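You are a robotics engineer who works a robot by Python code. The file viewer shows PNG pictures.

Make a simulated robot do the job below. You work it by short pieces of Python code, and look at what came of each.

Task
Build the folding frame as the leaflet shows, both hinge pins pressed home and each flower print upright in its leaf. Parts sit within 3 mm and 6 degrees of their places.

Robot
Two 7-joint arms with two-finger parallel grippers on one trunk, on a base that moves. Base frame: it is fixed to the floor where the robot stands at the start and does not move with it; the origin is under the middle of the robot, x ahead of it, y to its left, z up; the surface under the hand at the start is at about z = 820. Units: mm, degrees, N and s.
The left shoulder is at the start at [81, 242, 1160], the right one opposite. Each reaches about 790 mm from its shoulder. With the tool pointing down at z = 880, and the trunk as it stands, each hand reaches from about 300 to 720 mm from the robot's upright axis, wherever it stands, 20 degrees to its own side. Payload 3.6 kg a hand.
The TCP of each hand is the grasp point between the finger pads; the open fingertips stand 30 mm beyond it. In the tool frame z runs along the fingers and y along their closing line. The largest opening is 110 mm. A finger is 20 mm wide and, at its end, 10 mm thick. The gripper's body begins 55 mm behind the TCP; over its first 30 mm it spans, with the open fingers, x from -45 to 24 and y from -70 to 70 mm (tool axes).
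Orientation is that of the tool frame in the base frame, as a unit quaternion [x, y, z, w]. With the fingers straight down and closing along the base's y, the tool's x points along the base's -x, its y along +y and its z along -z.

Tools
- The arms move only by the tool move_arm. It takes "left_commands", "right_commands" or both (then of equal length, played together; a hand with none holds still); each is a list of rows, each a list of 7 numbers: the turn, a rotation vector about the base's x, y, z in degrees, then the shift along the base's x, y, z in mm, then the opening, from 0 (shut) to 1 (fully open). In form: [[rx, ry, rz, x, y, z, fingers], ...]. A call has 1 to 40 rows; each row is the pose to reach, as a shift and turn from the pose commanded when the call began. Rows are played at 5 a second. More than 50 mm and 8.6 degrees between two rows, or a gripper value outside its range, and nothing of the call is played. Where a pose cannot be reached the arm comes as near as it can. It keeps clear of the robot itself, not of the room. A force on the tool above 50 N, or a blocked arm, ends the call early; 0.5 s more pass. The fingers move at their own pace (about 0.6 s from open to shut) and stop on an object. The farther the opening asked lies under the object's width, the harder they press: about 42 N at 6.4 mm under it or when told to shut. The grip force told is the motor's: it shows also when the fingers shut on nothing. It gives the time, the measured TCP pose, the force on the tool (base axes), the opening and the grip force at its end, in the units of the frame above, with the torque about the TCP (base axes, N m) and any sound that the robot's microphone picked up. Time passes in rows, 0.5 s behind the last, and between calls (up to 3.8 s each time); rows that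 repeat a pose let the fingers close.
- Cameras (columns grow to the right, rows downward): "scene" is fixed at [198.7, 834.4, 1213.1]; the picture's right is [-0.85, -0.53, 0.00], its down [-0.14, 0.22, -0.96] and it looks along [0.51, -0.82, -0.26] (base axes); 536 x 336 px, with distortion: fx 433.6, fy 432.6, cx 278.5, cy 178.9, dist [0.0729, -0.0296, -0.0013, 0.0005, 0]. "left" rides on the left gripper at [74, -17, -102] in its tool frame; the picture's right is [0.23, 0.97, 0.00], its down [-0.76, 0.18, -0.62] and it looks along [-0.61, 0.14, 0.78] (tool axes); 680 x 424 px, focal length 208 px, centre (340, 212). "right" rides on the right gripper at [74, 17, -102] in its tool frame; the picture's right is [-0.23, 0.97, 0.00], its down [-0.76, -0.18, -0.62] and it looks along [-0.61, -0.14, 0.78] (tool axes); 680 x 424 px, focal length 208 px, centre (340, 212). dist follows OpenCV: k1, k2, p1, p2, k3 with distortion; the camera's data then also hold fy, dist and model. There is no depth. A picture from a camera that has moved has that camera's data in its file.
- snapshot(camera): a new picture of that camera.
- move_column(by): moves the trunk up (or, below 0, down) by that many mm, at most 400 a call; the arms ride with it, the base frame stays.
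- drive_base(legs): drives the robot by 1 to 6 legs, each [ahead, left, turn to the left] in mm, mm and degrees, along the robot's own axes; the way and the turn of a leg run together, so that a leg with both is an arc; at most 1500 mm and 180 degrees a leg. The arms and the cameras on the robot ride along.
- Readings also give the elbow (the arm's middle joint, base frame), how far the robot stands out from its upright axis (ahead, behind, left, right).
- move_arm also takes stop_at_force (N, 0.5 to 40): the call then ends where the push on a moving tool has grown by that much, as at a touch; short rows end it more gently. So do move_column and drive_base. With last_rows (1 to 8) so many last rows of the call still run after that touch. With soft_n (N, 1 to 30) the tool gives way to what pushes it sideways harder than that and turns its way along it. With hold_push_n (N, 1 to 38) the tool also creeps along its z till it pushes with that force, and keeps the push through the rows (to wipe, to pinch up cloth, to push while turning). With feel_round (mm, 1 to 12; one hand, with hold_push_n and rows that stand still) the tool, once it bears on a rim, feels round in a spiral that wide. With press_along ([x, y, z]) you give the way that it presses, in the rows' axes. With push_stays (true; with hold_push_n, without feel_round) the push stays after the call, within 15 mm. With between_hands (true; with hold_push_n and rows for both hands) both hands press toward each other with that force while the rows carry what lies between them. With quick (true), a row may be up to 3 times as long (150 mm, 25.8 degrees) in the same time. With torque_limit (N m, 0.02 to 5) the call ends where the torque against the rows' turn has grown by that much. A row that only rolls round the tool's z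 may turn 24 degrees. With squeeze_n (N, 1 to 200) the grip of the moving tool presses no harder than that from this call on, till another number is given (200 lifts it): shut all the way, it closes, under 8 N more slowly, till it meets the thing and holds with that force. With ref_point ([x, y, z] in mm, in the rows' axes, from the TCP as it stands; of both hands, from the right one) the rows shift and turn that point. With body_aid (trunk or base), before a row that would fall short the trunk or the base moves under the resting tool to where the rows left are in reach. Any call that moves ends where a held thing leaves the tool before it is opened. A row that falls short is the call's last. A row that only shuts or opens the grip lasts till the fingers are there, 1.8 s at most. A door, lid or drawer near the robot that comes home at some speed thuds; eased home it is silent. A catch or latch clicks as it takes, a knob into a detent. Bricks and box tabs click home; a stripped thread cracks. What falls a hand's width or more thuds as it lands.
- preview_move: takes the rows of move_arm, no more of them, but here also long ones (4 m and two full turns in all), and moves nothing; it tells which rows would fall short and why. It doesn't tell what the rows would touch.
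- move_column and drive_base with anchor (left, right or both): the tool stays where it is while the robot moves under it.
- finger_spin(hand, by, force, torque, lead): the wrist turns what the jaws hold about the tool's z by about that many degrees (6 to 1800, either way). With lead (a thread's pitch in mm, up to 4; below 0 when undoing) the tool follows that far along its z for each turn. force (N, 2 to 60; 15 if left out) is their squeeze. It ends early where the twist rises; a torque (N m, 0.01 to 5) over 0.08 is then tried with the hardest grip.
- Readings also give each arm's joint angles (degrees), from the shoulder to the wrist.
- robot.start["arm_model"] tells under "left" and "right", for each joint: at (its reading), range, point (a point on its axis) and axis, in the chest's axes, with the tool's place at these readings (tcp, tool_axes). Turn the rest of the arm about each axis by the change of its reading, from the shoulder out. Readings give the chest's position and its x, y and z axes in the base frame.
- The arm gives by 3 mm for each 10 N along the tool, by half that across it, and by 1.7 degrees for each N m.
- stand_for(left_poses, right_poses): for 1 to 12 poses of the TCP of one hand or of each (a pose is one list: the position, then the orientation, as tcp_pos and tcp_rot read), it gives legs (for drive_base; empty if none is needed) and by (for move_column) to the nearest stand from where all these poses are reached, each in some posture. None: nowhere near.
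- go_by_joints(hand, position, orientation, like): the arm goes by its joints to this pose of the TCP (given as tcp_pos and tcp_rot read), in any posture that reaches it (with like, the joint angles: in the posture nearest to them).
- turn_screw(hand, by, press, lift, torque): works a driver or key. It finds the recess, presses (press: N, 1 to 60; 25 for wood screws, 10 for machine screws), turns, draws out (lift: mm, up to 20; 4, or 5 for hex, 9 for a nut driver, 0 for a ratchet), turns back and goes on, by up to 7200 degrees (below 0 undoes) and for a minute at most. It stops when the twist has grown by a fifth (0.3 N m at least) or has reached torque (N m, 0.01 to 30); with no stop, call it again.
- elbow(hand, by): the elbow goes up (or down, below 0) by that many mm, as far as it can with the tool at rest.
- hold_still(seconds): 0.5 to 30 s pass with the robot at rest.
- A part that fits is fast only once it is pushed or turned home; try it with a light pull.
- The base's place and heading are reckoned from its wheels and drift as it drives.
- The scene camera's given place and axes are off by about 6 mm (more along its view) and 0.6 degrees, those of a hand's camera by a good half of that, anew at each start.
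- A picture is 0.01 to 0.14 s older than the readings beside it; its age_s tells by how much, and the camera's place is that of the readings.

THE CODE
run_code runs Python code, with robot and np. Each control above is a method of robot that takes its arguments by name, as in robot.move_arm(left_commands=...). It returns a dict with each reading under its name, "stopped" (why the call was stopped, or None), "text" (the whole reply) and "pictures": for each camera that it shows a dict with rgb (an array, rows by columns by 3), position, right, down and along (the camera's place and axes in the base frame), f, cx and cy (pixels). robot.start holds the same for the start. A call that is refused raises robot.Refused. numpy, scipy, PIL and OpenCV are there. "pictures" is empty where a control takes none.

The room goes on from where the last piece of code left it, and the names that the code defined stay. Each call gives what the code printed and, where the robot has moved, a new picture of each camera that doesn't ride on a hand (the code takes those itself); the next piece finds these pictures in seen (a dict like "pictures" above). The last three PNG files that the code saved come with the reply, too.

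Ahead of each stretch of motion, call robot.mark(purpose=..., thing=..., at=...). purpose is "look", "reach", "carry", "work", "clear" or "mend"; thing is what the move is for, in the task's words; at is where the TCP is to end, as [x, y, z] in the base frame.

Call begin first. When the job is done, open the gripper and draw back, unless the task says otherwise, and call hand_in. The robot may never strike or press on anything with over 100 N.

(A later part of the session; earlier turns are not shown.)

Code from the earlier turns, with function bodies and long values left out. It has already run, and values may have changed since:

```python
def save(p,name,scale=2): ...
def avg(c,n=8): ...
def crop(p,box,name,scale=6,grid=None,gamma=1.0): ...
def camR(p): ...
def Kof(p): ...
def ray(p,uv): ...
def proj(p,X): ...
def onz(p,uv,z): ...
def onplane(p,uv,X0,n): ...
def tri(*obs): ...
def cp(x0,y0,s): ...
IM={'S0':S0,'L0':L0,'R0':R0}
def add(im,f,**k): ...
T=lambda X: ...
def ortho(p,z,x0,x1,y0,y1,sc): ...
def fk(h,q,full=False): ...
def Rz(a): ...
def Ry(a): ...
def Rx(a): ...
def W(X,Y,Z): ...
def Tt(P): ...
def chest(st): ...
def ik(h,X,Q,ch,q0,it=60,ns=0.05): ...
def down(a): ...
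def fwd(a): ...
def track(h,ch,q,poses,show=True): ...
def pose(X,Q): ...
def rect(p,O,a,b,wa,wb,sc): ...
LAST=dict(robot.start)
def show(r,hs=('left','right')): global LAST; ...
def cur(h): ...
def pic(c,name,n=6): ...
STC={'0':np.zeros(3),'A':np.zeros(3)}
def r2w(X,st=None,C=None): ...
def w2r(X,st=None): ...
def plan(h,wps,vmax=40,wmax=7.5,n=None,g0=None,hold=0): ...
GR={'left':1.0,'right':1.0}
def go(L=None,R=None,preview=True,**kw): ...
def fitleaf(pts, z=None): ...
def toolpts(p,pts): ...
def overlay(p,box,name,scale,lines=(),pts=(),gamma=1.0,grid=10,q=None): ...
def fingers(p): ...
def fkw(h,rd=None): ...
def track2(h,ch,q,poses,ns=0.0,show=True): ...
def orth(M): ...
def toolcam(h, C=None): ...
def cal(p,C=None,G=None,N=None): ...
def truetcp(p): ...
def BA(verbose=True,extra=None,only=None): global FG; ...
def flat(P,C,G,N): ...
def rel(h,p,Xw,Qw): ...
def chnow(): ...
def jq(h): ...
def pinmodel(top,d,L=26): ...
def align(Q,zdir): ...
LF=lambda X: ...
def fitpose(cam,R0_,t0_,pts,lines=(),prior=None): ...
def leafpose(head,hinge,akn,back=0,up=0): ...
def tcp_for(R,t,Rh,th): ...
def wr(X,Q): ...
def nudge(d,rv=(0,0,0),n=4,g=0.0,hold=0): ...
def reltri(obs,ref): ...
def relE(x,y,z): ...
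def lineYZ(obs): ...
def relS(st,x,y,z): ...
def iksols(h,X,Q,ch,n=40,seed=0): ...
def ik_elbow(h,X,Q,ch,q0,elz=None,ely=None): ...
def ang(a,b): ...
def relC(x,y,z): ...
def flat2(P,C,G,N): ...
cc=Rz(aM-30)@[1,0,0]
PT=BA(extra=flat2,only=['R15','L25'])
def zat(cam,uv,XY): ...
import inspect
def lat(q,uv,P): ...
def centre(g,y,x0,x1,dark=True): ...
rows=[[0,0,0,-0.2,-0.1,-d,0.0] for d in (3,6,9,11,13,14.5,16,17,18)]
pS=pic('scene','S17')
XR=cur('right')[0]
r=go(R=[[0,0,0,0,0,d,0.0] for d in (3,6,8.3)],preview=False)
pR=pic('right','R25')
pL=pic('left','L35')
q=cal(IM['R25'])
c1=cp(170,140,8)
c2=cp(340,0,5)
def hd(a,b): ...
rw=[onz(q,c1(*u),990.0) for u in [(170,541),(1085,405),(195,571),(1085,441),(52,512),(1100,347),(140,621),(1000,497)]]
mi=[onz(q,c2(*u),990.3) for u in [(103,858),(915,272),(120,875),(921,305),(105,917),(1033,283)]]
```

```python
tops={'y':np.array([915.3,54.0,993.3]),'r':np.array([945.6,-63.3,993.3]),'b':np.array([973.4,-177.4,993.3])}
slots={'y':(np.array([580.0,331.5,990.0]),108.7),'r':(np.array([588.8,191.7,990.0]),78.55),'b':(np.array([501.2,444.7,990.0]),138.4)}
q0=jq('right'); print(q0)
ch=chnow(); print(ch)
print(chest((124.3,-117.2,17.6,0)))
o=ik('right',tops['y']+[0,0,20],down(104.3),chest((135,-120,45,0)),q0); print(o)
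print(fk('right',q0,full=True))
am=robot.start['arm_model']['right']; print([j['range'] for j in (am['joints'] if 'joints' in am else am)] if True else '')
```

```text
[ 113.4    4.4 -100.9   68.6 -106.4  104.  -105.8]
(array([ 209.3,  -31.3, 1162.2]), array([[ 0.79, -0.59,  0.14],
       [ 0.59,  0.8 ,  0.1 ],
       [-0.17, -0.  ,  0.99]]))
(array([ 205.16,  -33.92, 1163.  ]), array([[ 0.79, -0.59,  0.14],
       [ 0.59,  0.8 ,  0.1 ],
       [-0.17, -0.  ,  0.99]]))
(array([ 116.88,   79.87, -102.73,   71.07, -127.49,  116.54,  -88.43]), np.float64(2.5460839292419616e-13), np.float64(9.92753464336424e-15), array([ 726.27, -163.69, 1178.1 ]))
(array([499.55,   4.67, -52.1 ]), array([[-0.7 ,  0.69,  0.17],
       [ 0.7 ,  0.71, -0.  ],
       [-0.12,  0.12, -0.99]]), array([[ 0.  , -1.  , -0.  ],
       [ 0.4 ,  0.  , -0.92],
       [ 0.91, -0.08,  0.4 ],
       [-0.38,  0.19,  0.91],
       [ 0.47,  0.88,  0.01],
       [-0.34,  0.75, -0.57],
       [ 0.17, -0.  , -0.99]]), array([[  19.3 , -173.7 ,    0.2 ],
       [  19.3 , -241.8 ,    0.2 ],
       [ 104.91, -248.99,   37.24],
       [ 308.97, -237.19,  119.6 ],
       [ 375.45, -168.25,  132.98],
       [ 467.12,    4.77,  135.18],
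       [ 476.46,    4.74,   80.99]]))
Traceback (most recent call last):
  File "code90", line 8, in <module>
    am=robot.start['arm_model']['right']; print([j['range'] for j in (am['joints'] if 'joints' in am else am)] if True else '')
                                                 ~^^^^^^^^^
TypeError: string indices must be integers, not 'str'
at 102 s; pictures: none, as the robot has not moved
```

```python
print(am.keys()); print(am['range'] if 'range' in am else am)
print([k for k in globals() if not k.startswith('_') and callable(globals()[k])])
def reachtab(st,q0=q0):
    ch=chest(st); out=[]
    for k in 'yrb':
        for nm,X,Q in [('pick',tops[k]+[0,0,20],down(104.3)),('lift',tops[k]+[0,0,70],down(104.3)),('over',slots[k][0]+[0,0,198],down(slots[k][1])),('in',slots[k][0]+[0,0,32],down(slots[k][1]))]:
            q,e1,e2,el=ik('right',X,Q,ch,np.array([110,20,-100,68,-106,104,-100.]),it=200)
            out.append(f"{k}{nm}:{e1:.0f}/{q[3]:.0f}/{q[5]:.0f}")
    print(st,' '.join(out))
for st in [(135,-120,45,0),(135,-120,50,0),(135,-100,50,0),(135,-100,55,0),(135,-120,45,80),(135,-100,50,80),(135,-100,50,150)]:
    reachtab(st)
```

```text
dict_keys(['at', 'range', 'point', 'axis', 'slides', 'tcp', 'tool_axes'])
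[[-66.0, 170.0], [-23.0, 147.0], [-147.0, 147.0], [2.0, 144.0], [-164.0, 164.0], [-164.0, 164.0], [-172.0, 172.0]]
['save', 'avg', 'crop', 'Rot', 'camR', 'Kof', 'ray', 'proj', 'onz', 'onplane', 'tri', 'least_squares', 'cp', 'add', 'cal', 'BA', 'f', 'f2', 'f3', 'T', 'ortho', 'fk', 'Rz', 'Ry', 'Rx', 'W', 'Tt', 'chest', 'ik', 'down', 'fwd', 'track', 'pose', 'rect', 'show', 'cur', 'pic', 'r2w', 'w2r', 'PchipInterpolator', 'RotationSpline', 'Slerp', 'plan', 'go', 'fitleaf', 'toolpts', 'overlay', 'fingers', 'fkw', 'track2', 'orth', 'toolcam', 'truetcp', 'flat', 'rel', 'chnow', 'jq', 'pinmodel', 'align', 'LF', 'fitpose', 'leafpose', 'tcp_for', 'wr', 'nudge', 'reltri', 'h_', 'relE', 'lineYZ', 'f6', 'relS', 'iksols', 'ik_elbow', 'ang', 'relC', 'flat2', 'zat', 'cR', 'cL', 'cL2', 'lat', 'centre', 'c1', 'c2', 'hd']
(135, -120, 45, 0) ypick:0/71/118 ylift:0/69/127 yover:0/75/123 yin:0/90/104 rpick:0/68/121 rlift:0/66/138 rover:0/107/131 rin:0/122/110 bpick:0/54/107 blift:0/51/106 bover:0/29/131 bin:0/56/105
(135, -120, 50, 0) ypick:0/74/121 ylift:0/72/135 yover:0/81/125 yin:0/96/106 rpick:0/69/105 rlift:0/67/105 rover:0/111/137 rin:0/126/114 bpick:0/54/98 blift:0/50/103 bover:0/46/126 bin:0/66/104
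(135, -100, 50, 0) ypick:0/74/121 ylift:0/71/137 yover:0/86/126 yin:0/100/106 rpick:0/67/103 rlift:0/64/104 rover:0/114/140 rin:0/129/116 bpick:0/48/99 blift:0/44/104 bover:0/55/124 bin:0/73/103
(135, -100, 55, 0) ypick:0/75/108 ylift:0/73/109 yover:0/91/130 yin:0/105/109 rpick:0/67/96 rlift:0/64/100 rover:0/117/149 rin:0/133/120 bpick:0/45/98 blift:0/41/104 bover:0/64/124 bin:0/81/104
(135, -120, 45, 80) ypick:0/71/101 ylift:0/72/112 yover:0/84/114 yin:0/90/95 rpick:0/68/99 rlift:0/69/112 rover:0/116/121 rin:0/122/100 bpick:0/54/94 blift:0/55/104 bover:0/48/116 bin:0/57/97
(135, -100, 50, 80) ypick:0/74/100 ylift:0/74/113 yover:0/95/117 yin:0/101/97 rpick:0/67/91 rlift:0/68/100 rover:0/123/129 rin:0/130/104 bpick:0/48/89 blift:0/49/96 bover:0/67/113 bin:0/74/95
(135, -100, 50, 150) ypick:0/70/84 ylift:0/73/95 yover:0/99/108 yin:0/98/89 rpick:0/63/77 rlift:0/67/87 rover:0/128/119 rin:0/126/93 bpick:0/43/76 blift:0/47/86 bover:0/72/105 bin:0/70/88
at 102 s; pictures: none, as the robot has not moved
```

```python
chD=chnow(); B=np.array([155.6,-70.6,0])
def rotch(ch,a): return (B+Rz(a)@(ch[0]-B), Rz(a)@ch[1])
XR,QR=cur('right')
poses=[(XR+[0,0,h],QR) for h in (20,40,60,80)]
q=track2('right',chD,jq('right'),poses)
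print(type(q),q)
```

```text
right [ 647.   54. 1045.] q [ 115.    4. -101.   67. -105.  106. -108.] err 0.0 0.0 worst 0.0 elbow [ 566. -223. 1238.]
right [ 647.   54. 1065.] q [ 118.    3. -100.   66. -105.  108. -110.] err 0.0 0.0 worst 0.0 elbow [ 562. -222. 1250.]
right [ 647.   54. 1085.] q [ 120.    3. -100.   64. -104.  111. -112.] err 0.0 0.0 worst 0.0 elbow [ 558. -221. 1261.]
right [ 647.   54. 1105.] q [ 122.    2. -100.   62. -103.  113. -114.] err 0.0 0.0 worst 0.0 elbow [ 552. -218. 1272.]
<class 'numpy.ndarray'> [ 121.87    2.25 -100.33   62.24 -103.02  112.94 -114.04]
at 102 s; pictures: none, as the robot has not moved
```

```python
A=31.0
def simall(q,ch,show=True):
    Qp=down(104.3)
    for k in 'yrb':
        S,hs=slots[k]; T_=tops[k]
        mid=(T_+S)/2; 
        ps=[(T_+[0,0,85],Qp),(T_+[0,0,20],Qp),(T_+[0,0,70],Qp),(np.r_[T_[:2]*0.7+S[:2]*0.3,1170],Qp),(np.r_[T_[:2]*0.3+S[:2]*0.7,1215],down((104.3+hs)/2)),(S+[0,0,198],down(hs)),(S+[0,0,32],down(hs)),(S+[0,0,85],down(hs))]
        print(k); q=track2('right',ch,q,ps,show=show)
    return q
qq=q.copy()
for a in np.linspace(0,A,9)[1:]:
    qq=track2('right',rotch(chD,a),qq,[(XR+[0,0,80],QR)],show=(a==A))
chF=rotch(chD,A)
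simall(qq,chF)
```

```text
right [ 647.   54. 1105.] q [ 131.   54. -106.  105. -109.  117.  -95.] err 0.0 0.0 worst 0.0 elbow [ 659. -233. 1259.]
y
right [ 883. -245. 1078.] q [ 144.   82. -120.   67. -138.  132. -101.] err 0.0 0.0 worst 0.0 elbow [ 632. -369. 1197.]
right [ 883. -245. 1013.] q [ 135.   85. -121.   71. -128.  117.  -91.] err 0.0 0.0 worst 0.0 elbow [ 628. -379. 1177.]
right [ 883. -245. 1063.] q [ 141.   83. -119.   68. -136.  128.  -99.] err 0.0 0.0 worst 0.0 elbow [ 631. -372. 1191.]
right [ 815. -134. 1170.] q [ 149.   71. -117.   79. -139.  147.  -90.] err 0.0 0.0 worst 0.0 elbow [ 639. -333. 1246.]
right [ 724.   14. 1215.] q [ 138.   53. -102.   81. -129.  147.  -68.] err 0.0 0.0 worst 0.0 elbow [ 648. -238. 1287.]
right [ 656.  126. 1188.] q [ 126.   38.  -90.   79. -126.  140.  -50.] err 0.0 0.0 worst 0.0 elbow [ 645. -145. 1276.]
right [ 656.  126. 1022.] q [ 102.   44.  -83.   94. -130.  121.  -33.] err 0.0 0.0 worst 0.0 elbow [ 671. -160. 1171.]
right [ 656.  126. 1075.] q [ 109.   43.  -84.   92. -128.  127.  -37.] err 0.0 0.0 worst 0.0 elbow [ 668. -156. 1202.]
r
right [ 874. -366. 1078.] q [ 122.   92.  -86.   62. -163.  146. -129.] err 0.0 0.0 worst 0.0 elbow [ 607. -410. 1167.]
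right [ 874. -366. 1013.] q [ 121.   96.  -98.   66. -142.  126. -112.] err 0.0 0.0 worst 0.0 elbow [ 595. -423. 1153.]
right [ 874. -366. 1063.] q [ 120.   94.  -88.   63. -157.  141. -124.] err 0.0 0.0 worst 0.0 elbow [ 603. -414. 1163.]
right [ 798. -259. 1170.] q [  34.  100.    3.   85. -157.  164. -116.] err 0.6 0.2 worst 18.9 elbow [ 596. -413. 1221.]
right [ 696. -116. 1215.] q [ -14.  108.   57.  101. -135.  160.  -64.] err 0.0 0.0 worst 0.5 elbow [ 620. -357. 1263.]
right [ 619.   -9. 1188.] q [ -44.  120.   88.  110. -119.  143.  -14.] err 0.0 0.0 worst 0.0 elbow [ 652. -273. 1264.]
right [ 619.   -9. 1022.] q [ -66.  112.   85.  124. -119.  114.    7.] err 1.0 0.2 worst 1.0 elbow [ 663. -295. 1191.]
right [ 619.   -9. 1075.] q [ -59.  113.   86.  122. -117.  123.    2.] err 0.0 0.0 worst 0.0 elbow [ 662. -291. 1212.]
b
right [ 863. -483. 1078.] q [ -66.   85.  122.   45. -164.  152. -157.] err 72.0 25.5 worst 72.0 elbow [ 592. -426. 1173.]
right [ 863. -483. 1013.] q [ -63.   80.   91.   49. -149.  127. -134.] err 0.0 0.0 worst 5.5 elbow [ 582. -436. 1153.]
right [ 863. -483. 1063.] q [ -66.   84.  108.   45. -164.  142. -147.] err 18.4 6.4 worst 18.4 elbow [ 593. -425. 1167.]
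right [ 790. -261. 1170.] q [ -66.   78.  142.   97. -164.  164. -125.] err 135.7 38.5 worst 135.7 elbow [ 560. -456. 1170.]
right [ 692.   36. 1215.] q [ -48.  129.   89.   85. -135.  153.  -80.] err 0.0 0.0 worst 162.6 elbow [ 654. -220. 1275.]
right [ 618.  258. 1188.] q [ -59.  147.   93.   57. -129.  138.  -79.] err 154.2 18.1 worst 154.2 elbow [ 642. -116. 1262.]
right [ 618.  258. 1022.] q [ -66.  147.   80.   70. -112.  107.  -56.] err 114.6 13.3 worst 146.0 elbow [ 651. -107. 1222.]
right [ 618.  258. 1075.] q [ -65.  147.   83.   67. -115.  115.  -61.] err 117.9 14.0 worst 117.9 elbow [ 650. -108. 1228.]
at 102 s; pictures: none, as the robot has not moved
```

```python
def seq(k):
    Qp=down(104.3); S,hs=slots[k]; T_=tops[k]
    return [(T_+[0,0,75],Qp),(T_+[0,0,20],Qp),(T_+[0,0,60],Qp),(np.r_[T_[:2]*0.7+S[:2]*0.3,1130],Qp),(np.r_[T_[:2]*0.3+S[:2]*0.7,1200],down((104.3+hs)/2)),(S+[0,0,196],down(hs)),(S+[0,0,32],down(hs)),(S+[0,0,75],down(hs))]
for A in (14,20):
    print('=====',A)
    qq=q.copy()
    for a in np.linspace(0,A,9)[1:]:
        qq=track2('right',rotch(chD,a),qq,[(XR+[0,0,80],QR)],show=(a==A))
    chF=rotch(chD,A)
    for k in 'yr':
        print(k); qq=track2('right',chF,qq,seq(k))
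    print('b'); qq=track2('right',chF,qq,seq('b')[:5])
```

```text
===== 14
right [ 647.   54. 1105.] q [ 124.   26. -101.   85. -105.  112. -102.] err 0.0 0.0 worst 0.0 elbow [ 612. -232. 1274.]
y
right [ 883. -245. 1068.] q [ 122.   50. -114.   50. -113.  115.  -95.] err 0.0 0.0 worst 0.0 elbow [ 619. -359. 1231.]
right [ 883. -245. 1013.] q [ 115.   53. -111.   54. -112.  107.  -89.] err 0.0 0.0 worst 0.0 elbow [ 621. -368. 1204.]
right [ 883. -245. 1053.] q [ 120.   51. -113.   51. -113.  113.  -93.] err 0.0 0.0 worst 0.0 elbow [ 619. -362. 1223.]
right [ 815. -134. 1130.] q [ 129.   44. -111.   65. -114.  122.  -77.] err 0.0 0.0 worst 0.0 elbow [ 613. -334. 1267.]
right [ 724.   14. 1200.] q [ 132.   24. -105.   61. -111.  130.  -67.] err 0.0 0.0 worst 0.0 elbow [ 594. -232. 1311.]
right [ 656.  126. 1186.] q [ 128.    7. -100.   51. -109.  128.  -59.] err 0.0 0.0 worst 0.0 elbow [ 565. -139. 1302.]
right [ 656.  126. 1022.] q [ 110.   14.  -97.   70. -114.  109.  -38.] err 0.0 0.0 worst 0.0 elbow [ 610. -160. 1209.]
right [ 656.  126. 1065.] q [ 114.   13.  -97.   67. -113.  113.  -42.] err 0.0 0.0 worst 0.0 elbow [ 603. -158. 1234.]
r
right [ 874. -366. 1068.] q [ 127.   63. -116.   52. -120.  118. -108.] err 0.0 0.0 worst 0.0 elbow [ 593. -426. 1223.]
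right [ 874. -366. 1013.] q [ 119.   66. -113.   55. -116.  109. -101.] err 0.0 0.0 worst 0.0 elbow [ 593. -435. 1199.]
right [ 874. -366. 1053.] q [ 125.   64. -115.   53. -119.  116. -106.] err 0.0 0.0 worst 0.0 elbow [ 593. -429. 1216.]
right [ 798. -259. 1130.] q [ 137.   64. -114.   79. -123.  130.  -87.] err 0.0 0.0 worst 0.0 elbow [ 580. -436. 1248.]
right [ 696. -116. 1200.] q [ 137.   49. -101.   90. -118.  138.  -51.] err 0.0 0.0 worst 0.0 elbow [ 594. -369. 1291.]
right [ 619.   -9. 1186.] q [ 127.   35.  -88.   93. -116.  134.  -16.] err 0.0 0.0 worst 0.0 elbow [ 611. -284. 1286.]
right [ 619.   -9. 1022.] q [ 105.   40.  -87.  107. -123.  116.    1.] err 0.0 0.0 worst 0.0 elbow [ 636. -297. 1185.]
right [ 619.   -9. 1065.] q [ 111.   39.  -86.  105. -121.  121.   -3.] err 0.0 0.0 worst 0.0 elbow [ 633. -295. 1210.]
b
right [ 863. -483. 1068.] q [ 126.   69. -110.   39. -131.  124. -129.] err 0.0 0.0 worst 0.0 elbow [ 580. -453. 1209.]
right [ 863. -483. 1013.] q [ 116.   73. -106.   44. -124.  114. -121.] err 0.0 0.0 worst 0.0 elbow [ 575. -464. 1185.]
right [ 863. -483. 1053.] q [ 123.   71. -108.   41. -130.  121. -127.] err 0.0 0.0 worst 0.0 elbow [ 578. -457. 1202.]
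right [ 790. -261. 1130.] q [ 130.   66. -102.   81. -132.  137.  -90.] err 0.0 0.0 worst 0.0 elbow [ 582. -441. 1230.]
right [ 692.   36. 1200.] q [ 127.   23.  -92.   66. -123.  138.  -78.] err 0.0 0.0 worst 0.0 elbow [ 602. -221. 1292.]
===== 20
right [ 647.   54. 1105.] q [ 126.   36. -102.   92. -106.  113.  -98.] err 0.0 0.0 worst 0.0 elbow [ 632. -234. 1272.]
y
right [ 883. -245. 1068.] q [ 127.   62. -116.   58. -118.  117.  -93.] err 0.0 0.0 worst 0.0 elbow [ 624. -370. 1226.]
right [ 883. -245. 1013.] q [ 120.   65. -113.   62. -115.  109.  -87.] err 0.0 0.0 worst 0.0 elbow [ 626. -377. 1202.]
right [ 883. -245. 1053.] q [ 125.   63. -115.   59. -117.  115.  -92.] err 0.0 0.0 worst 0.0 elbow [ 625. -373. 1219.]
right [ 815. -134. 1130.] q [ 133.   55. -112.   73. -118.  126.  -76.] err 0.0 0.0 worst 0.0 elbow [ 624. -343. 1259.]
right [ 724.   14. 1200.] q [ 134.   35. -105.   70. -114.  132.  -63.] err 0.0 0.0 worst 0.0 elbow [ 616. -241. 1306.]
right [ 656.  126. 1186.] q [ 128.   18.  -99.   63. -112.  129.  -53.] err 0.0 0.0 worst 0.0 elbow [ 597. -147. 1301.]
right [ 656.  126. 1022.] q [ 109.   25.  -95.   79. -117.  110.  -34.] err 0.0 0.0 worst 0.0 elbow [ 635. -163. 1205.]
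right [ 656.  126. 1065.] q [ 114.   24.  -95.   77. -116.  115.  -37.] err 0.0 0.0 worst 0.0 elbow [ 630. -161. 1230.]
r
right [ 874. -366. 1068.] q [ 133.   75. -116.   57. -130.  124. -110.] err 0.0 0.0 worst 0.0 elbow [ 597. -430. 1207.]
right [ 874. -366. 1013.] q [ 124.   77. -113.   61. -123.  113. -103.] err 0.0 0.0 worst 0.0 elbow [ 594. -438. 1187.]
right [ 874. -366. 1053.] q [ 130.   76. -114.   59. -128.  121. -108.] err 0.0 0.0 worst 0.0 elbow [ 596. -433. 1201.]
right [ 798. -259. 1130.] q [ 141.   75. -113.   84. -135.  140.  -93.] err 0.0 0.0 worst 0.0 elbow [ 589. -435. 1223.]
right [ 696. -116. 1200.] q [ 138.   59.  -98.   96. -127.  147.  -55.] err 0.0 0.0 worst 0.0 elbow [ 612. -366. 1270.]
right [ 619.   -9. 1186.] q [ 124.   44.  -82.  100. -124.  144.  -17.] err 0.0 0.0 worst 0.0 elbow [ 635. -275. 1263.]
right [ 619.   -9. 1022.] q [  98.   49.  -78.  114. -130.  125.   -1.] err 0.0 0.0 worst 0.0 elbow [ 651. -292. 1158.]
right [ 619.   -9. 1065.] q [ 104.   48.  -78.  112. -128.  130.   -4.] err 0.0 0.0 worst 0.0 elbow [ 651. -288. 1183.]
b
right [ 863. -483. 1068.] q [ 119.   80.  -89.   43. -152.  134. -136.] err 0.0 0.0 worst 0.0 elbow [ 585. -450. 1186.]
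right [ 863. -483. 1013.] q [ 107.   84.  -87.   48. -137.  121. -125.] err 0.0 0.0 worst 0.0 elbow [ 577. -461. 1168.]
right [ 863. -483. 1053.] q [ 115.   82.  -87.   45. -149.  131. -133.] err 0.0 0.0 worst 0.0 elbow [ 583. -454. 1180.]
right [ 790. -261. 1130.] q [ 119.   77.  -84.   86. -153.  155. -103.] err 0.0 0.0 worst 0.0 elbow [ 595. -435. 1195.]
right [ 692.   36. 1200.] q [ 119.   33.  -77.   75. -149.  159.  -88.] err 0.0 0.0 worst 0.0 elbow [ 635. -214. 1256.]
at 102 s; pictures: none, as the robot has not moved
```

```python
XR,QR=cur('right'); XL,QL=cur('left')
gl,gr=34/110,36/110
back=-cc
Lr=[[0,0,0,0,0,0,0.0]]+[[0,0,0,0,0,0,gl]]*3+[[0,0,0,*(back*b+np.array([0,0,u])),gl] for b,u in ((6,0),(20,1),(38,8),(54,22),(60,36))]
Rr=[[0,0,0,0,0,-2.7,0.0]]+[[0,0,0,0,0,-2.7,gr]]*3+[[0,0,0,0,0,u,gr] for u in (6,24,48,70,80)]
Lr=[[float(v) for v in row] for row in Lr]
robot.mark(purpose='clear',thing='hinge pin and right leaf',at=[float(XR[0]),float(XR[1]),float(XR[2]+80)])
r=go(L=Lr,R=Rr,preview=False)
print(GR)
pR=pic('right','R26'); pL=pic('left','L36'); pS=pic('scene','S18')
save(pR,'r.png'); save(pL,'l.png'); save(pS,'s.png')
```

```text
t 104.6 stopped None base [155.6, -70.6, 36.5]
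left [490.7, 157.5, 967.2] [0.702, -0.073, 0.705, 0.072] F [-0.7, -0.1, -0.1] T [0.01, -0.01, 0.02] w 34.4 g 0.1 q [66.6, 37.7, -102.4, 132.2, -29.7, -59.9, -67.7]
right [592.7, 258.8, 1106.9] [0.07, 0.998, 0.0, 0.0] F [-0.4, 0.2, -0.2] T [-0.04, 0.03, 0.0] w 36.5 g 0.1 q [122.4, 2.7, -100.6, 62.9, -102.5, 112.7, -113.8]
  | left joints allow a turn about the tool's z of: [160.0, -330.0]
  | right joints allow a turn about the tool's z of: [310.0, -60.0]
{'left': 0.3090909090909091, 'right': 0.32727272727272727}
at 105 s; pictures: scene, r.png, l.png, s.png
```

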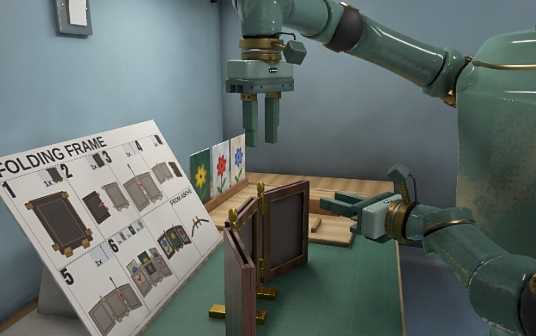

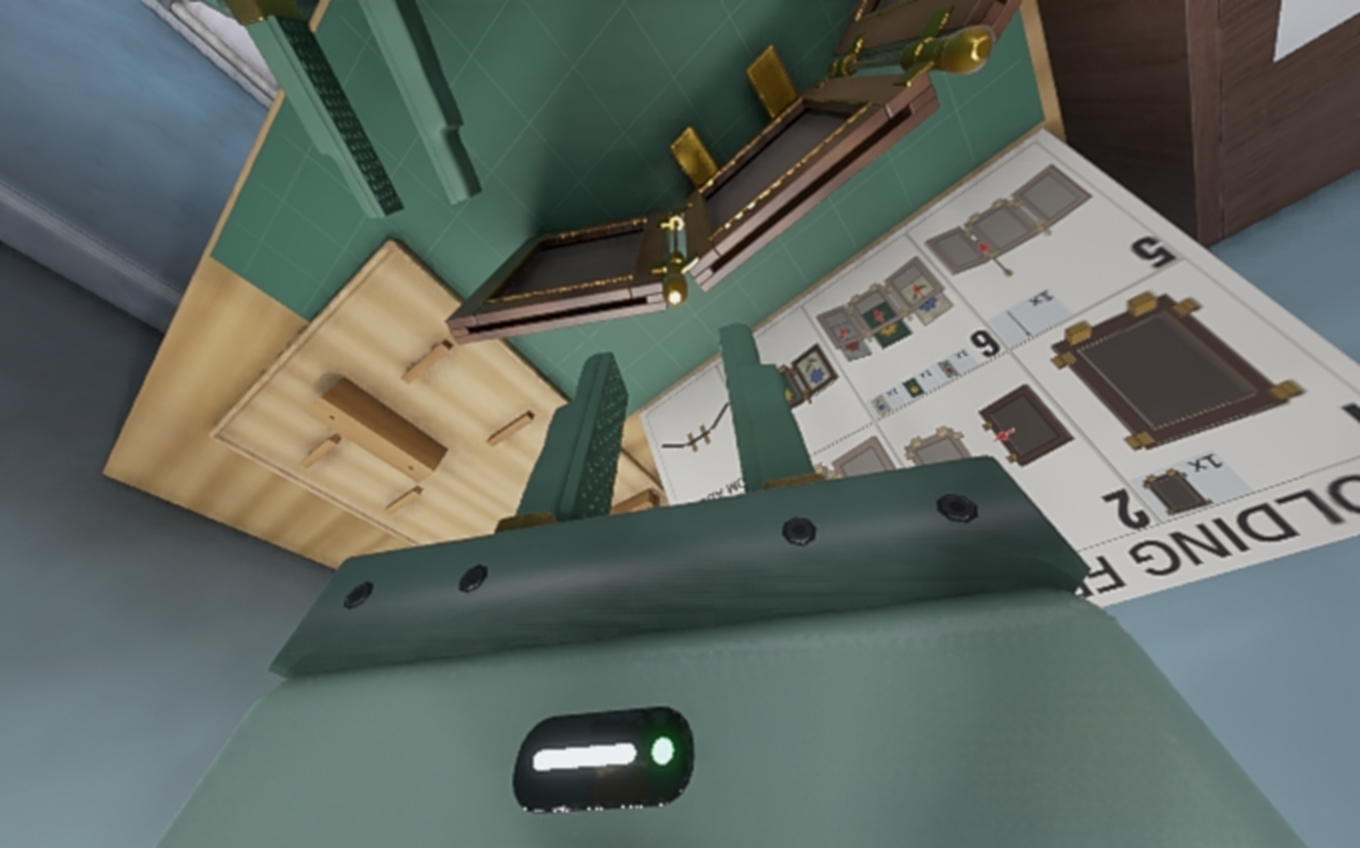

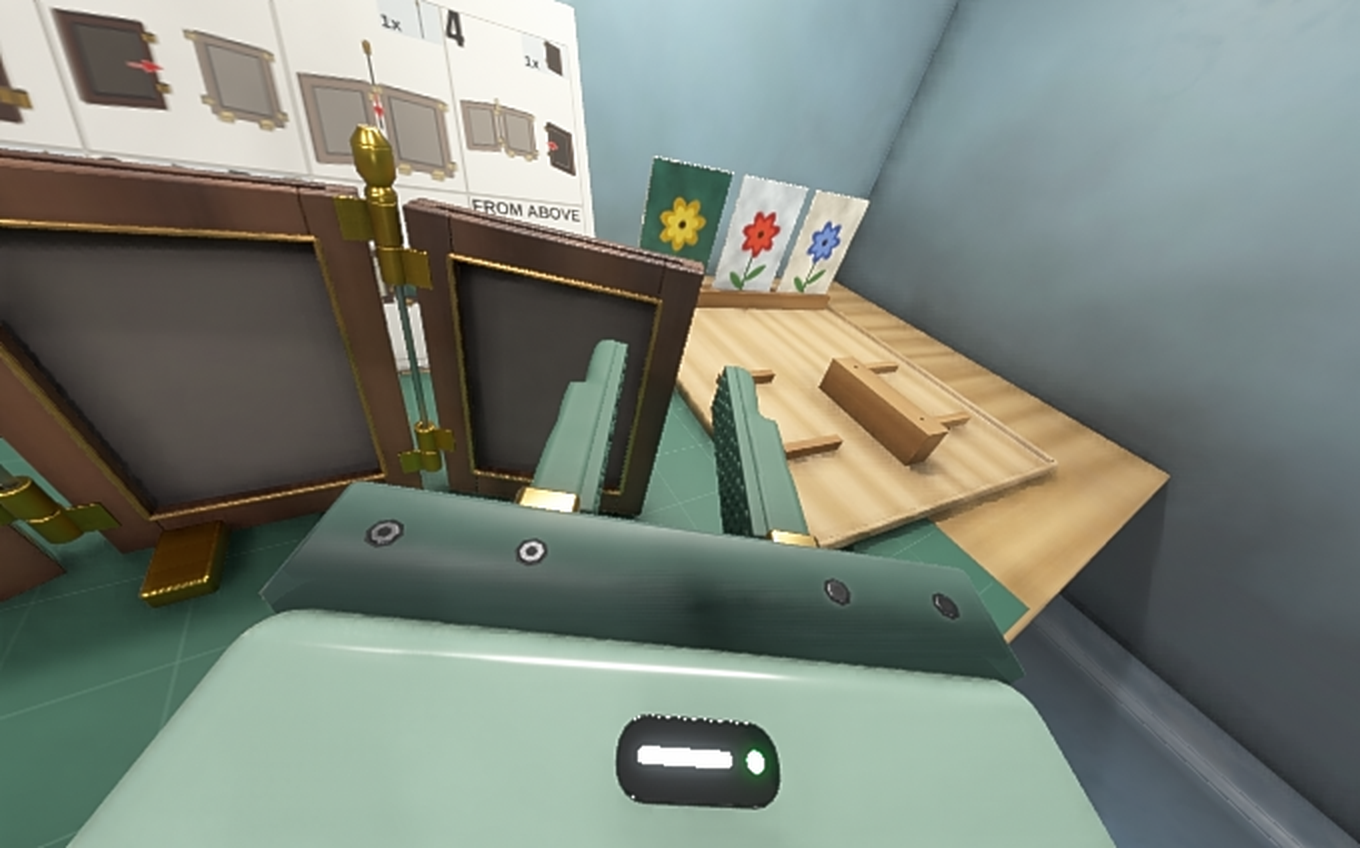

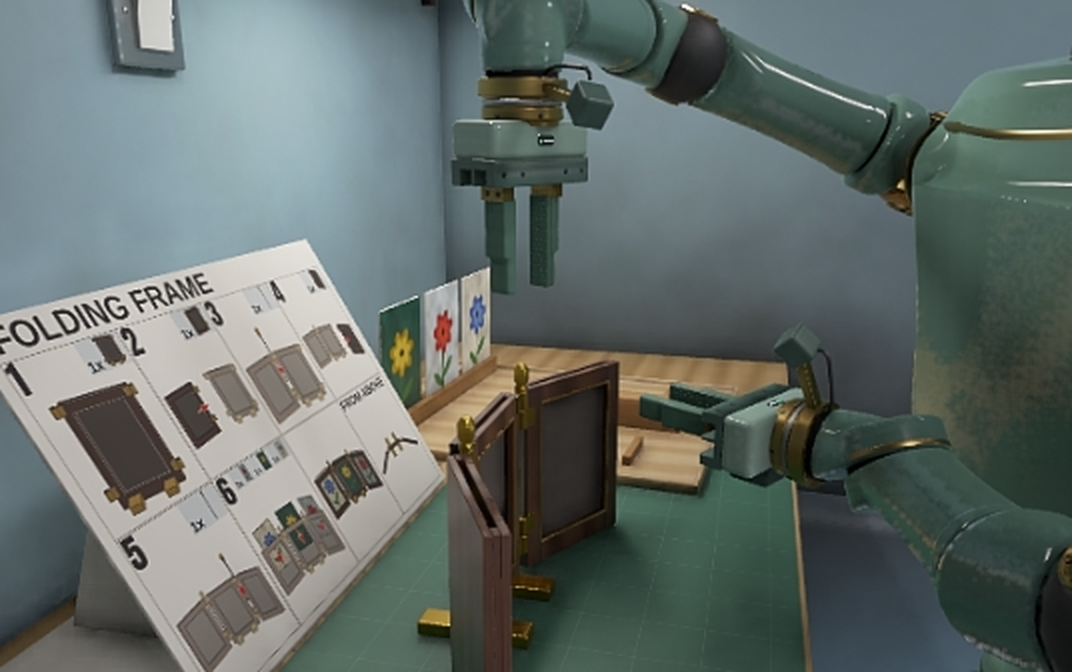

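```python
crop(IM['R26'],(215,125,365,180),'r.png',scale=9,grid=10)
crop(IM['R26'],(335,20,495,155),'r2.png',scale=8,grid=10)
qS=cal(IM['S18']); qL=cal(IM['L36'])
o=tri((qS,(305/2-0.25,240/2-0.25)),(qL,(575/2-0.25,8/2-0.25))); print(o,Tt(o[0]))
print(Tt(tops['y']))
```

```text
(array([ 920.89,  189.6 , 1084.4 ]), [array([-0. ,  0.1]), array([ 0. , -0.2])]) [ 932.65 -118.91 1084.4 ]
[ 883.44 -245.39  993.3 ]
at 105 s; pictures: r.png, r2.png
```

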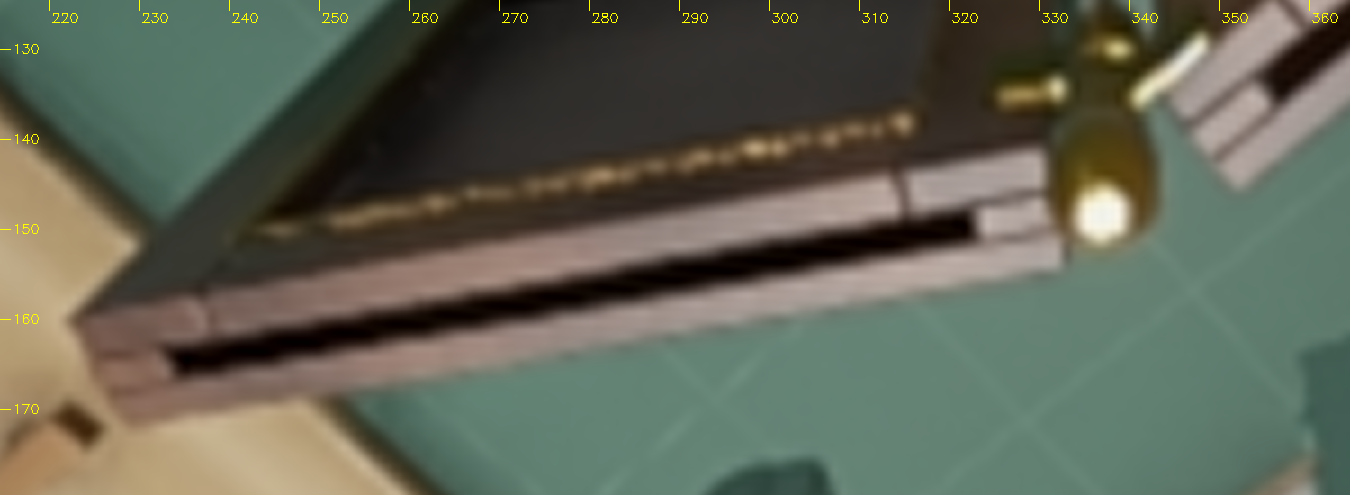

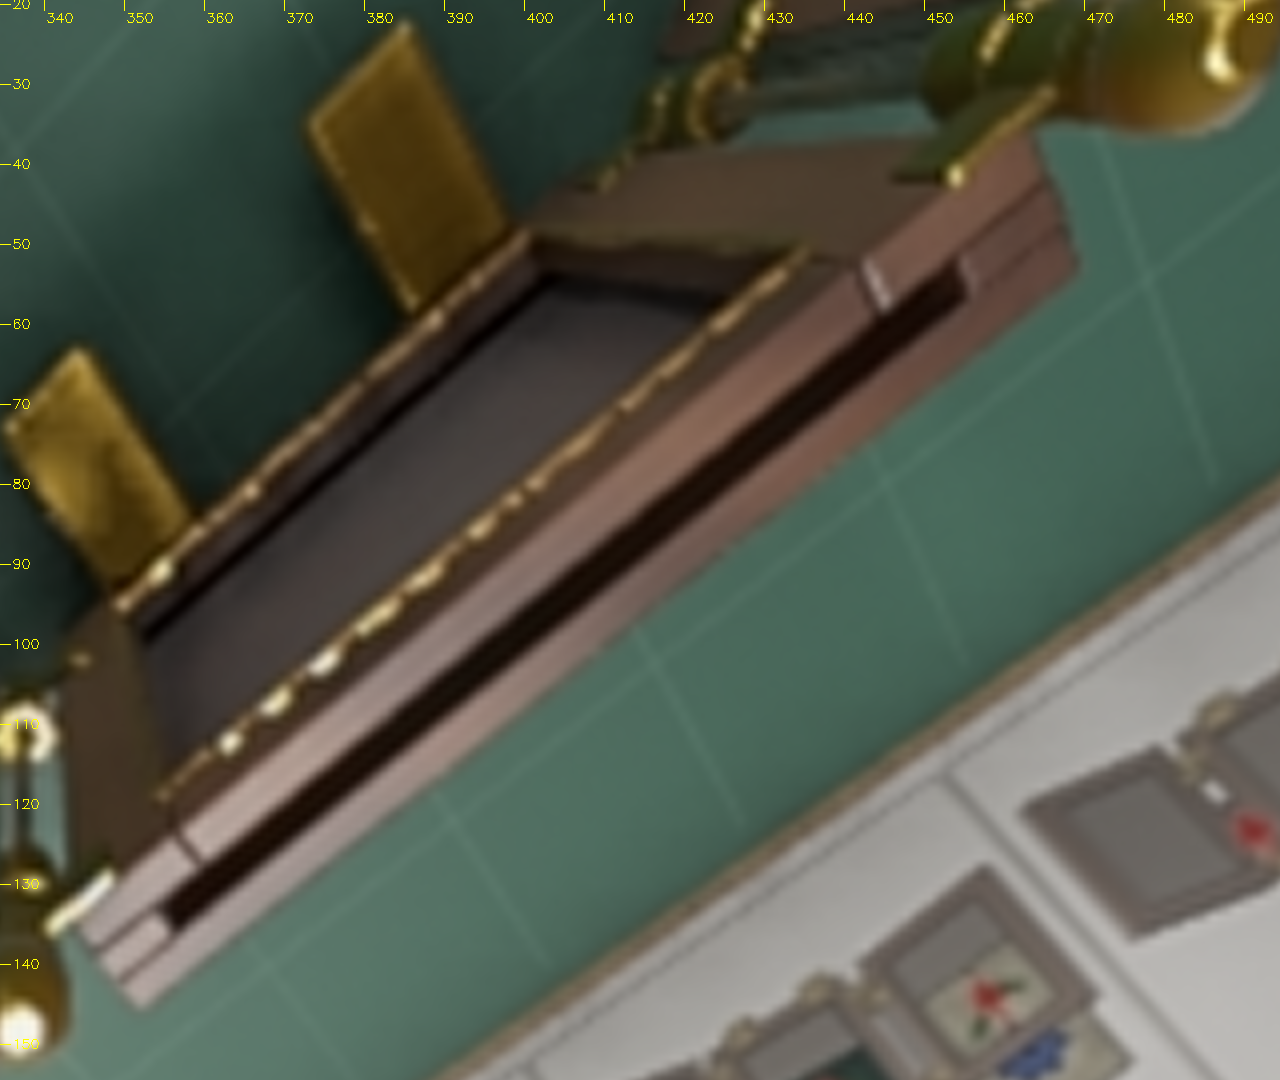

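```python
q=cal(IM['R26']); c1=cp(215,125,9); c2=cp(335,20,8)
rO,rI=onz(q,c1(171,363),989.6),onz(q,c1(976,222),989.6)
mR,mL=onz(q,c2(169,921),989.6),onz(q,c2(961,278),989.6)
print(rO,rI,hd(rO,rI),np.linalg.norm(rO-rI)); print(mR,mL,hd(mR,mL),np.linalg.norm(mR-mL))
slots['r']=((rO+rI)/2,hd(rO,rI)); slots['y']=((mR+mL)/2,hd(mR,mL))
SL={'r':(rO,rI),'y':(mR,mL),'b':(PT['wSR'],PT['wSL'])}
robot.mark(purpose='reach',thing='yellow flower print',at=[915.0,54.0,1013.0])
r=robot.drive_base(legs=[[10,0,15]],anchor='right'); 
print(r['text'])
```

```text
[580.63 138.75 989.6 ] [600.32 241.62 989.6 ] 79.16166161607484 104.733072239837
[598.2  279.83 989.6 ] [564.3  379.03 989.6 ] 108.86417802401492 104.83125530914198
t: 107.4
left_tcp_pos: [428.1, 241.6, 967.4]
left_tcp_rot: [0.705, 0.018, 0.709, -0.021]
left_force: [-0.1, -0.3, 0.3]
left_wrist_torque: [0.0, 0.02, -0.01]
left_gripper_width: 34.4
left_grasp_force: 0.1
left_joint angles: [67.6, 37.3, -103.5, 132.2, -29.7, -60.8, -66.7]
left_elbow: [35.2, 428.0, 1011.4]
right_tcp_pos: [593.1, 259.2, 1107.2]
right_tcp_rot: [0.072, 0.997, -0.001, -0.002]
right_force: [-1.5, 0.2, -0.1]
right_wrist_torque: [-0.02, -0.01, -0.01]
right_gripper_width: 36.5
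right_grasp_force: 0.0
right_joint angles: [124.5, 28.8, -100.3, 88.6, -105.3, 113.0, -99.0]
right_elbow: [664.3, -21.2, 1275.4]
trunk travel left (down, up): [-276.0, 487.0]
robot x, y, heading: [165.2, -58.8, 51.7]
stands out: [579.0, 325.0, 475.0, 437.0]
chest position: [204.3, -12.1, 1163.1]
chest axes: [[0.6127, 0.7718, -0.1703], [-0.7832, 0.6218, 0.0001], [0.106, 0.1333, 0.9854]]
at 107 s; pictures: scene
```

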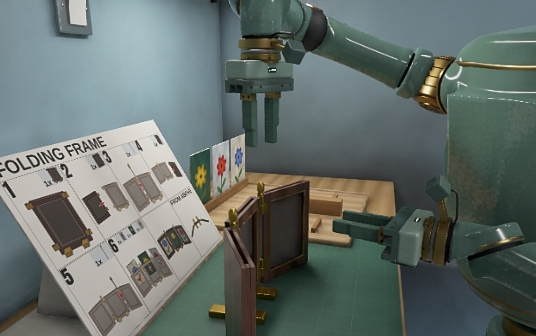

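```python
show(r); print(LAST['t'] if 't' in LAST else LAST.keys())
STAND='F'; STC['F']=STC['D'].copy()
pR=pic('right','R27'); pL=pic('left','L37')
crop(pR,(215,125,365,180),'r.png',scale=9,grid=10)
crop(pR,(335,20,495,155),'r2.png',scale=8,grid=10)
save(pL,'l.png')
print(cur('right'))
```

```text
t 107.4 stopped None base [165.2, -58.8, 51.7]
left [428.1, 241.6, 967.4] [0.705, 0.018, 0.709, -0.021] F [-0.1, -0.3, 0.3] T [0.0, 0.02, -0.01] w 34.4 g 0.1 q [67.6, 37.3, -103.5, 132.2, -29.7, -60.8, -66.7]
right [593.1, 259.2, 1107.2] [0.072, 0.997, -0.001, -0.002] F [-1.5, 0.2, -0.1] T [-0.02, -0.01, -0.01] w 36.5 g 0.0 q [124.5, 28.8, -100.3, 88.6, -105.3, 113.0, -99.0]
107.4
(array([ 593.1,  259.2, 1107.2]), array([[-0.99,  0.14, -0.  ],
       [ 0.14,  0.99, -0.  ],
       [ 0.  , -0.  , -1.  ]]))
at 107 s; pictures: r.png, r2.png, l.png
```

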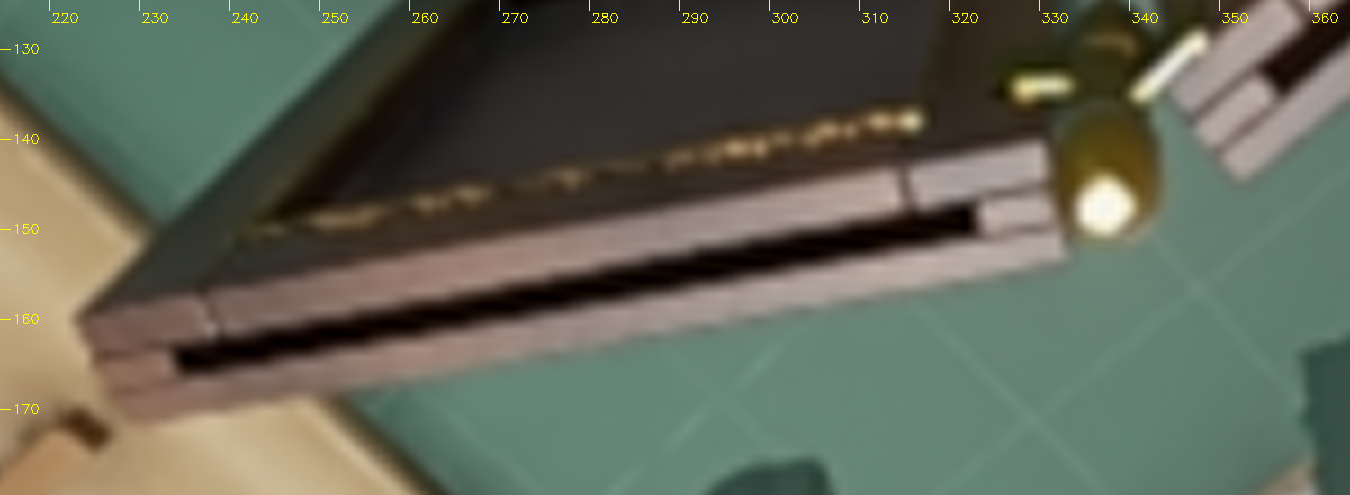

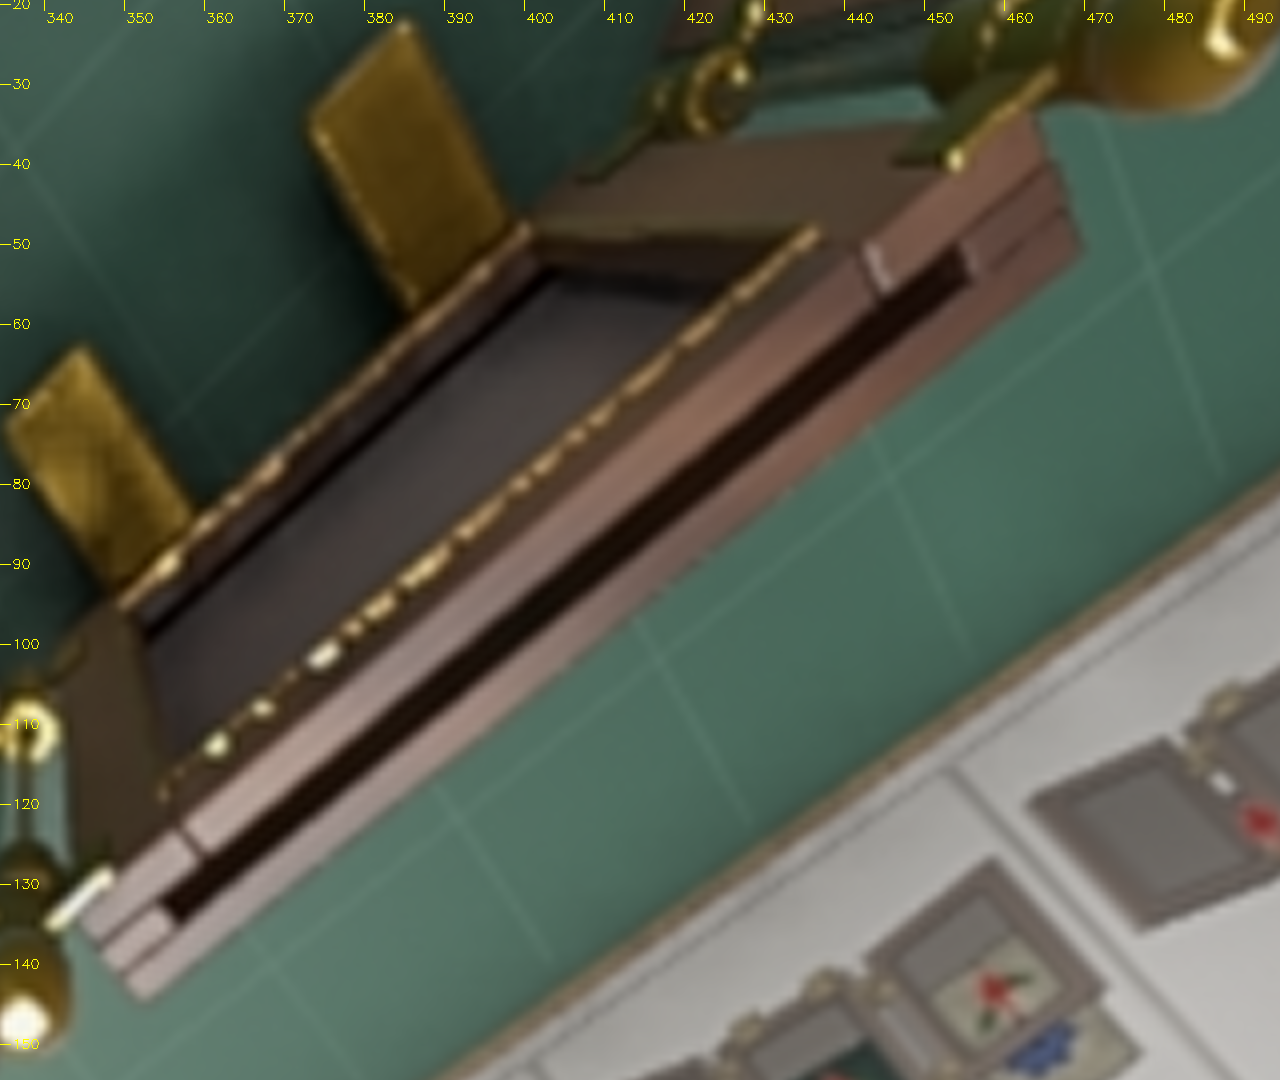

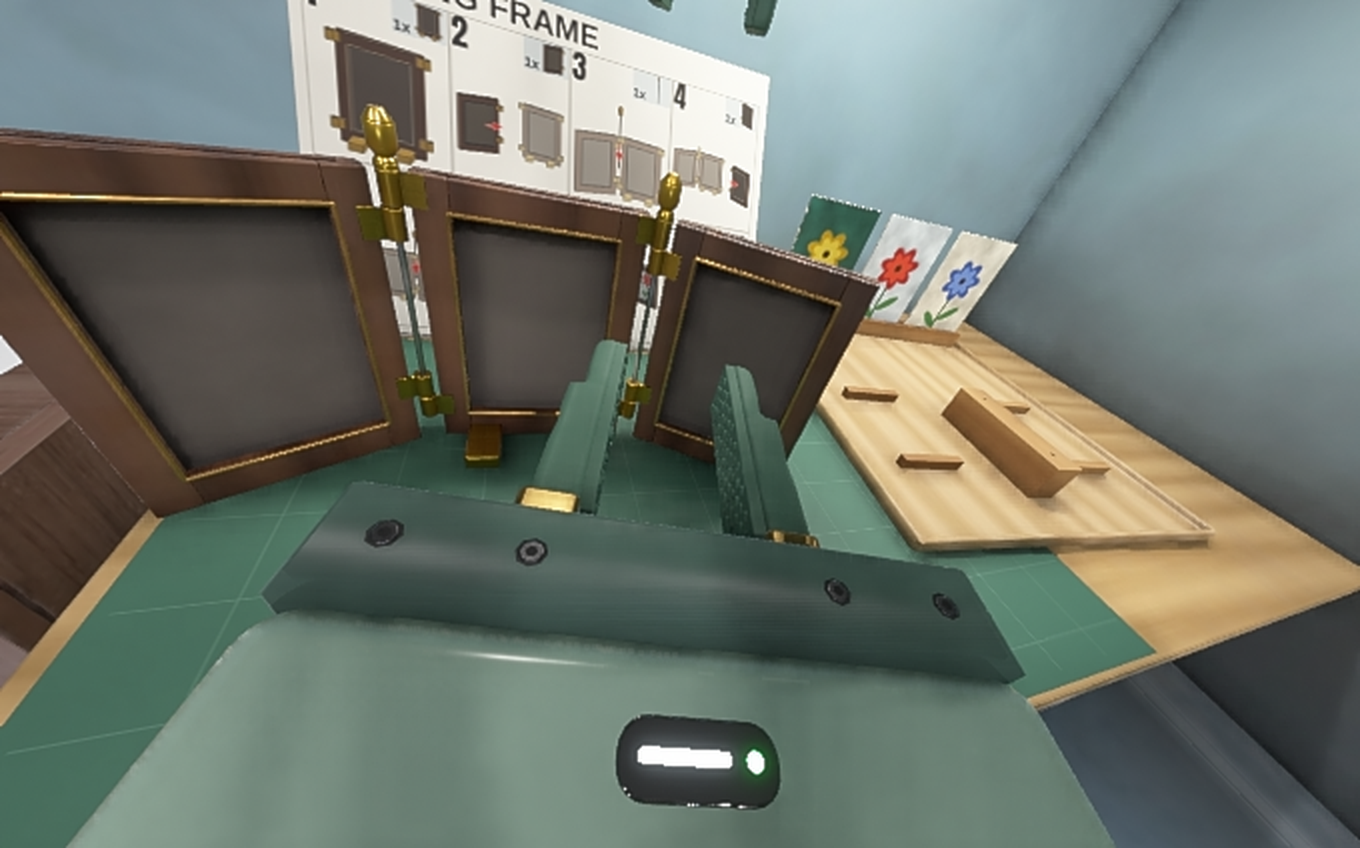

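```python
q=cal(IM['R27'])
obsF=[onz(q,c1(174,362),989.6),onz(q,c1(979,217),989.6),onz(q,c2(172,913),989.6),onz(q,c2(966,258),989.6)]
for a_,b_ in zip(obsF,[rO,rI,mR,mL]): print((a_-b_).round(2))
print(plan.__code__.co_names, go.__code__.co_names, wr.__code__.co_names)
qS=cal(IM['S18']); qL=cal(IM['L37'])
o=tri((qS,(305/2-0.25,240/2-0.25)),(qL,(770/2-0.25,77/2-0.25))); print(o)
Xp,Qp=wr(tops['y']+[0,0,55],down(104.3)); print(Xp)
X0,Q0=cur('right')
rows=plan('right',[(Xp,Qp,30)],vmax=40)
print(np.round(rows,1))
print(robot.preview_move(right_commands=rows)['text'])
```

```text
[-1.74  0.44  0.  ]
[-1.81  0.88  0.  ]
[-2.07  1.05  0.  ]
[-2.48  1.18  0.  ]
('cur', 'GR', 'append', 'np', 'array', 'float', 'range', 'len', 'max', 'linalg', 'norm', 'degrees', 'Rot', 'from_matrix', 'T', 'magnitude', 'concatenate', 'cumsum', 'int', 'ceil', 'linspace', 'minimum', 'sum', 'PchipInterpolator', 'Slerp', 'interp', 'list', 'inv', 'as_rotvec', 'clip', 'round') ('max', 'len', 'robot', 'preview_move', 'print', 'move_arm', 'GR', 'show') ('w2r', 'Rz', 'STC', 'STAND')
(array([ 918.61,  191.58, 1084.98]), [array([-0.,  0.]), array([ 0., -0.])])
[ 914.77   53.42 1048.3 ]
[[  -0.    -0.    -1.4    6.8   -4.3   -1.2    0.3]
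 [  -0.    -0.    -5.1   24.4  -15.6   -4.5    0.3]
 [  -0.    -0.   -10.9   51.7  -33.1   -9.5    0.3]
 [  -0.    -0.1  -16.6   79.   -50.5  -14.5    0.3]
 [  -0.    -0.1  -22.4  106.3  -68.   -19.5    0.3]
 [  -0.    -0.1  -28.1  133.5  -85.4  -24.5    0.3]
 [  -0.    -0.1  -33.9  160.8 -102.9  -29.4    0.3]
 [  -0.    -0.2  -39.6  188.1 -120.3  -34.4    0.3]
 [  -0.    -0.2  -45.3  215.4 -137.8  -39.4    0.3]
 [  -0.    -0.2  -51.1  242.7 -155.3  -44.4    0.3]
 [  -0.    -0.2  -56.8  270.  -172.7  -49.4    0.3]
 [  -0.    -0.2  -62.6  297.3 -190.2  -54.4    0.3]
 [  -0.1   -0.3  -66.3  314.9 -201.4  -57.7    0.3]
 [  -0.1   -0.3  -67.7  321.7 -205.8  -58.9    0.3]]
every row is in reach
at 107 s; pictures: scene
```

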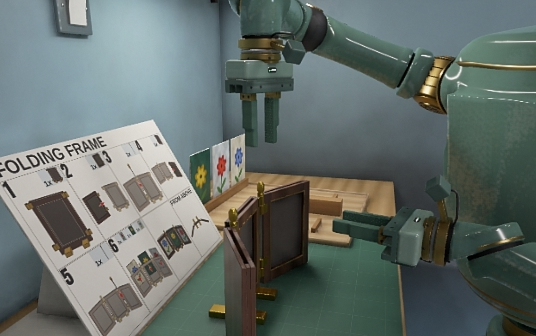

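```python
STC['F']=STC['F']+np.array([2.05,-0.9,0])
q=cal(IM['R27']); print((onz(q,c2(172,913),989.6)-mR).round(2))
Xp,Qp=wr(tops['y']+[0,0,55],down(104.3))
rows=plan('right',[(Xp,Qp,None)],vmax=40)
robot.mark(purpose='reach',thing='yellow flower print',at=[float(Xp[0]),float(Xp[1]),1013.0])
r=go(R=rows)
pR=pic('right','R28'); pL=pic('left','L38'); pS=pic('scene','S19')
save(pR,'r.png'); save(pS,'s.png'); crop(pR,(290,80,390,240),'r2.png',scale=7,grid=10)
```

```text
[-0.02  0.15  0.  ]
t 110.7 stopped None base [165.2, -58.8, 51.6]
right [913.5, 54.6, 1050.5] [0.615, 0.789, 0.001, 0.0] F [0.0, -0.3, 1.1] T [-0.02, 0.04, 0.04] w 36.5 g 0.0 q [121.0, 56.2, -111.9, 58.4, -115.2, 113.1, -89.5]
  | right joints allow a turn about the tool's z of: [270.0, -80.0]
at 111 s; pictures: scene, r.png, s.png, r2.png
```

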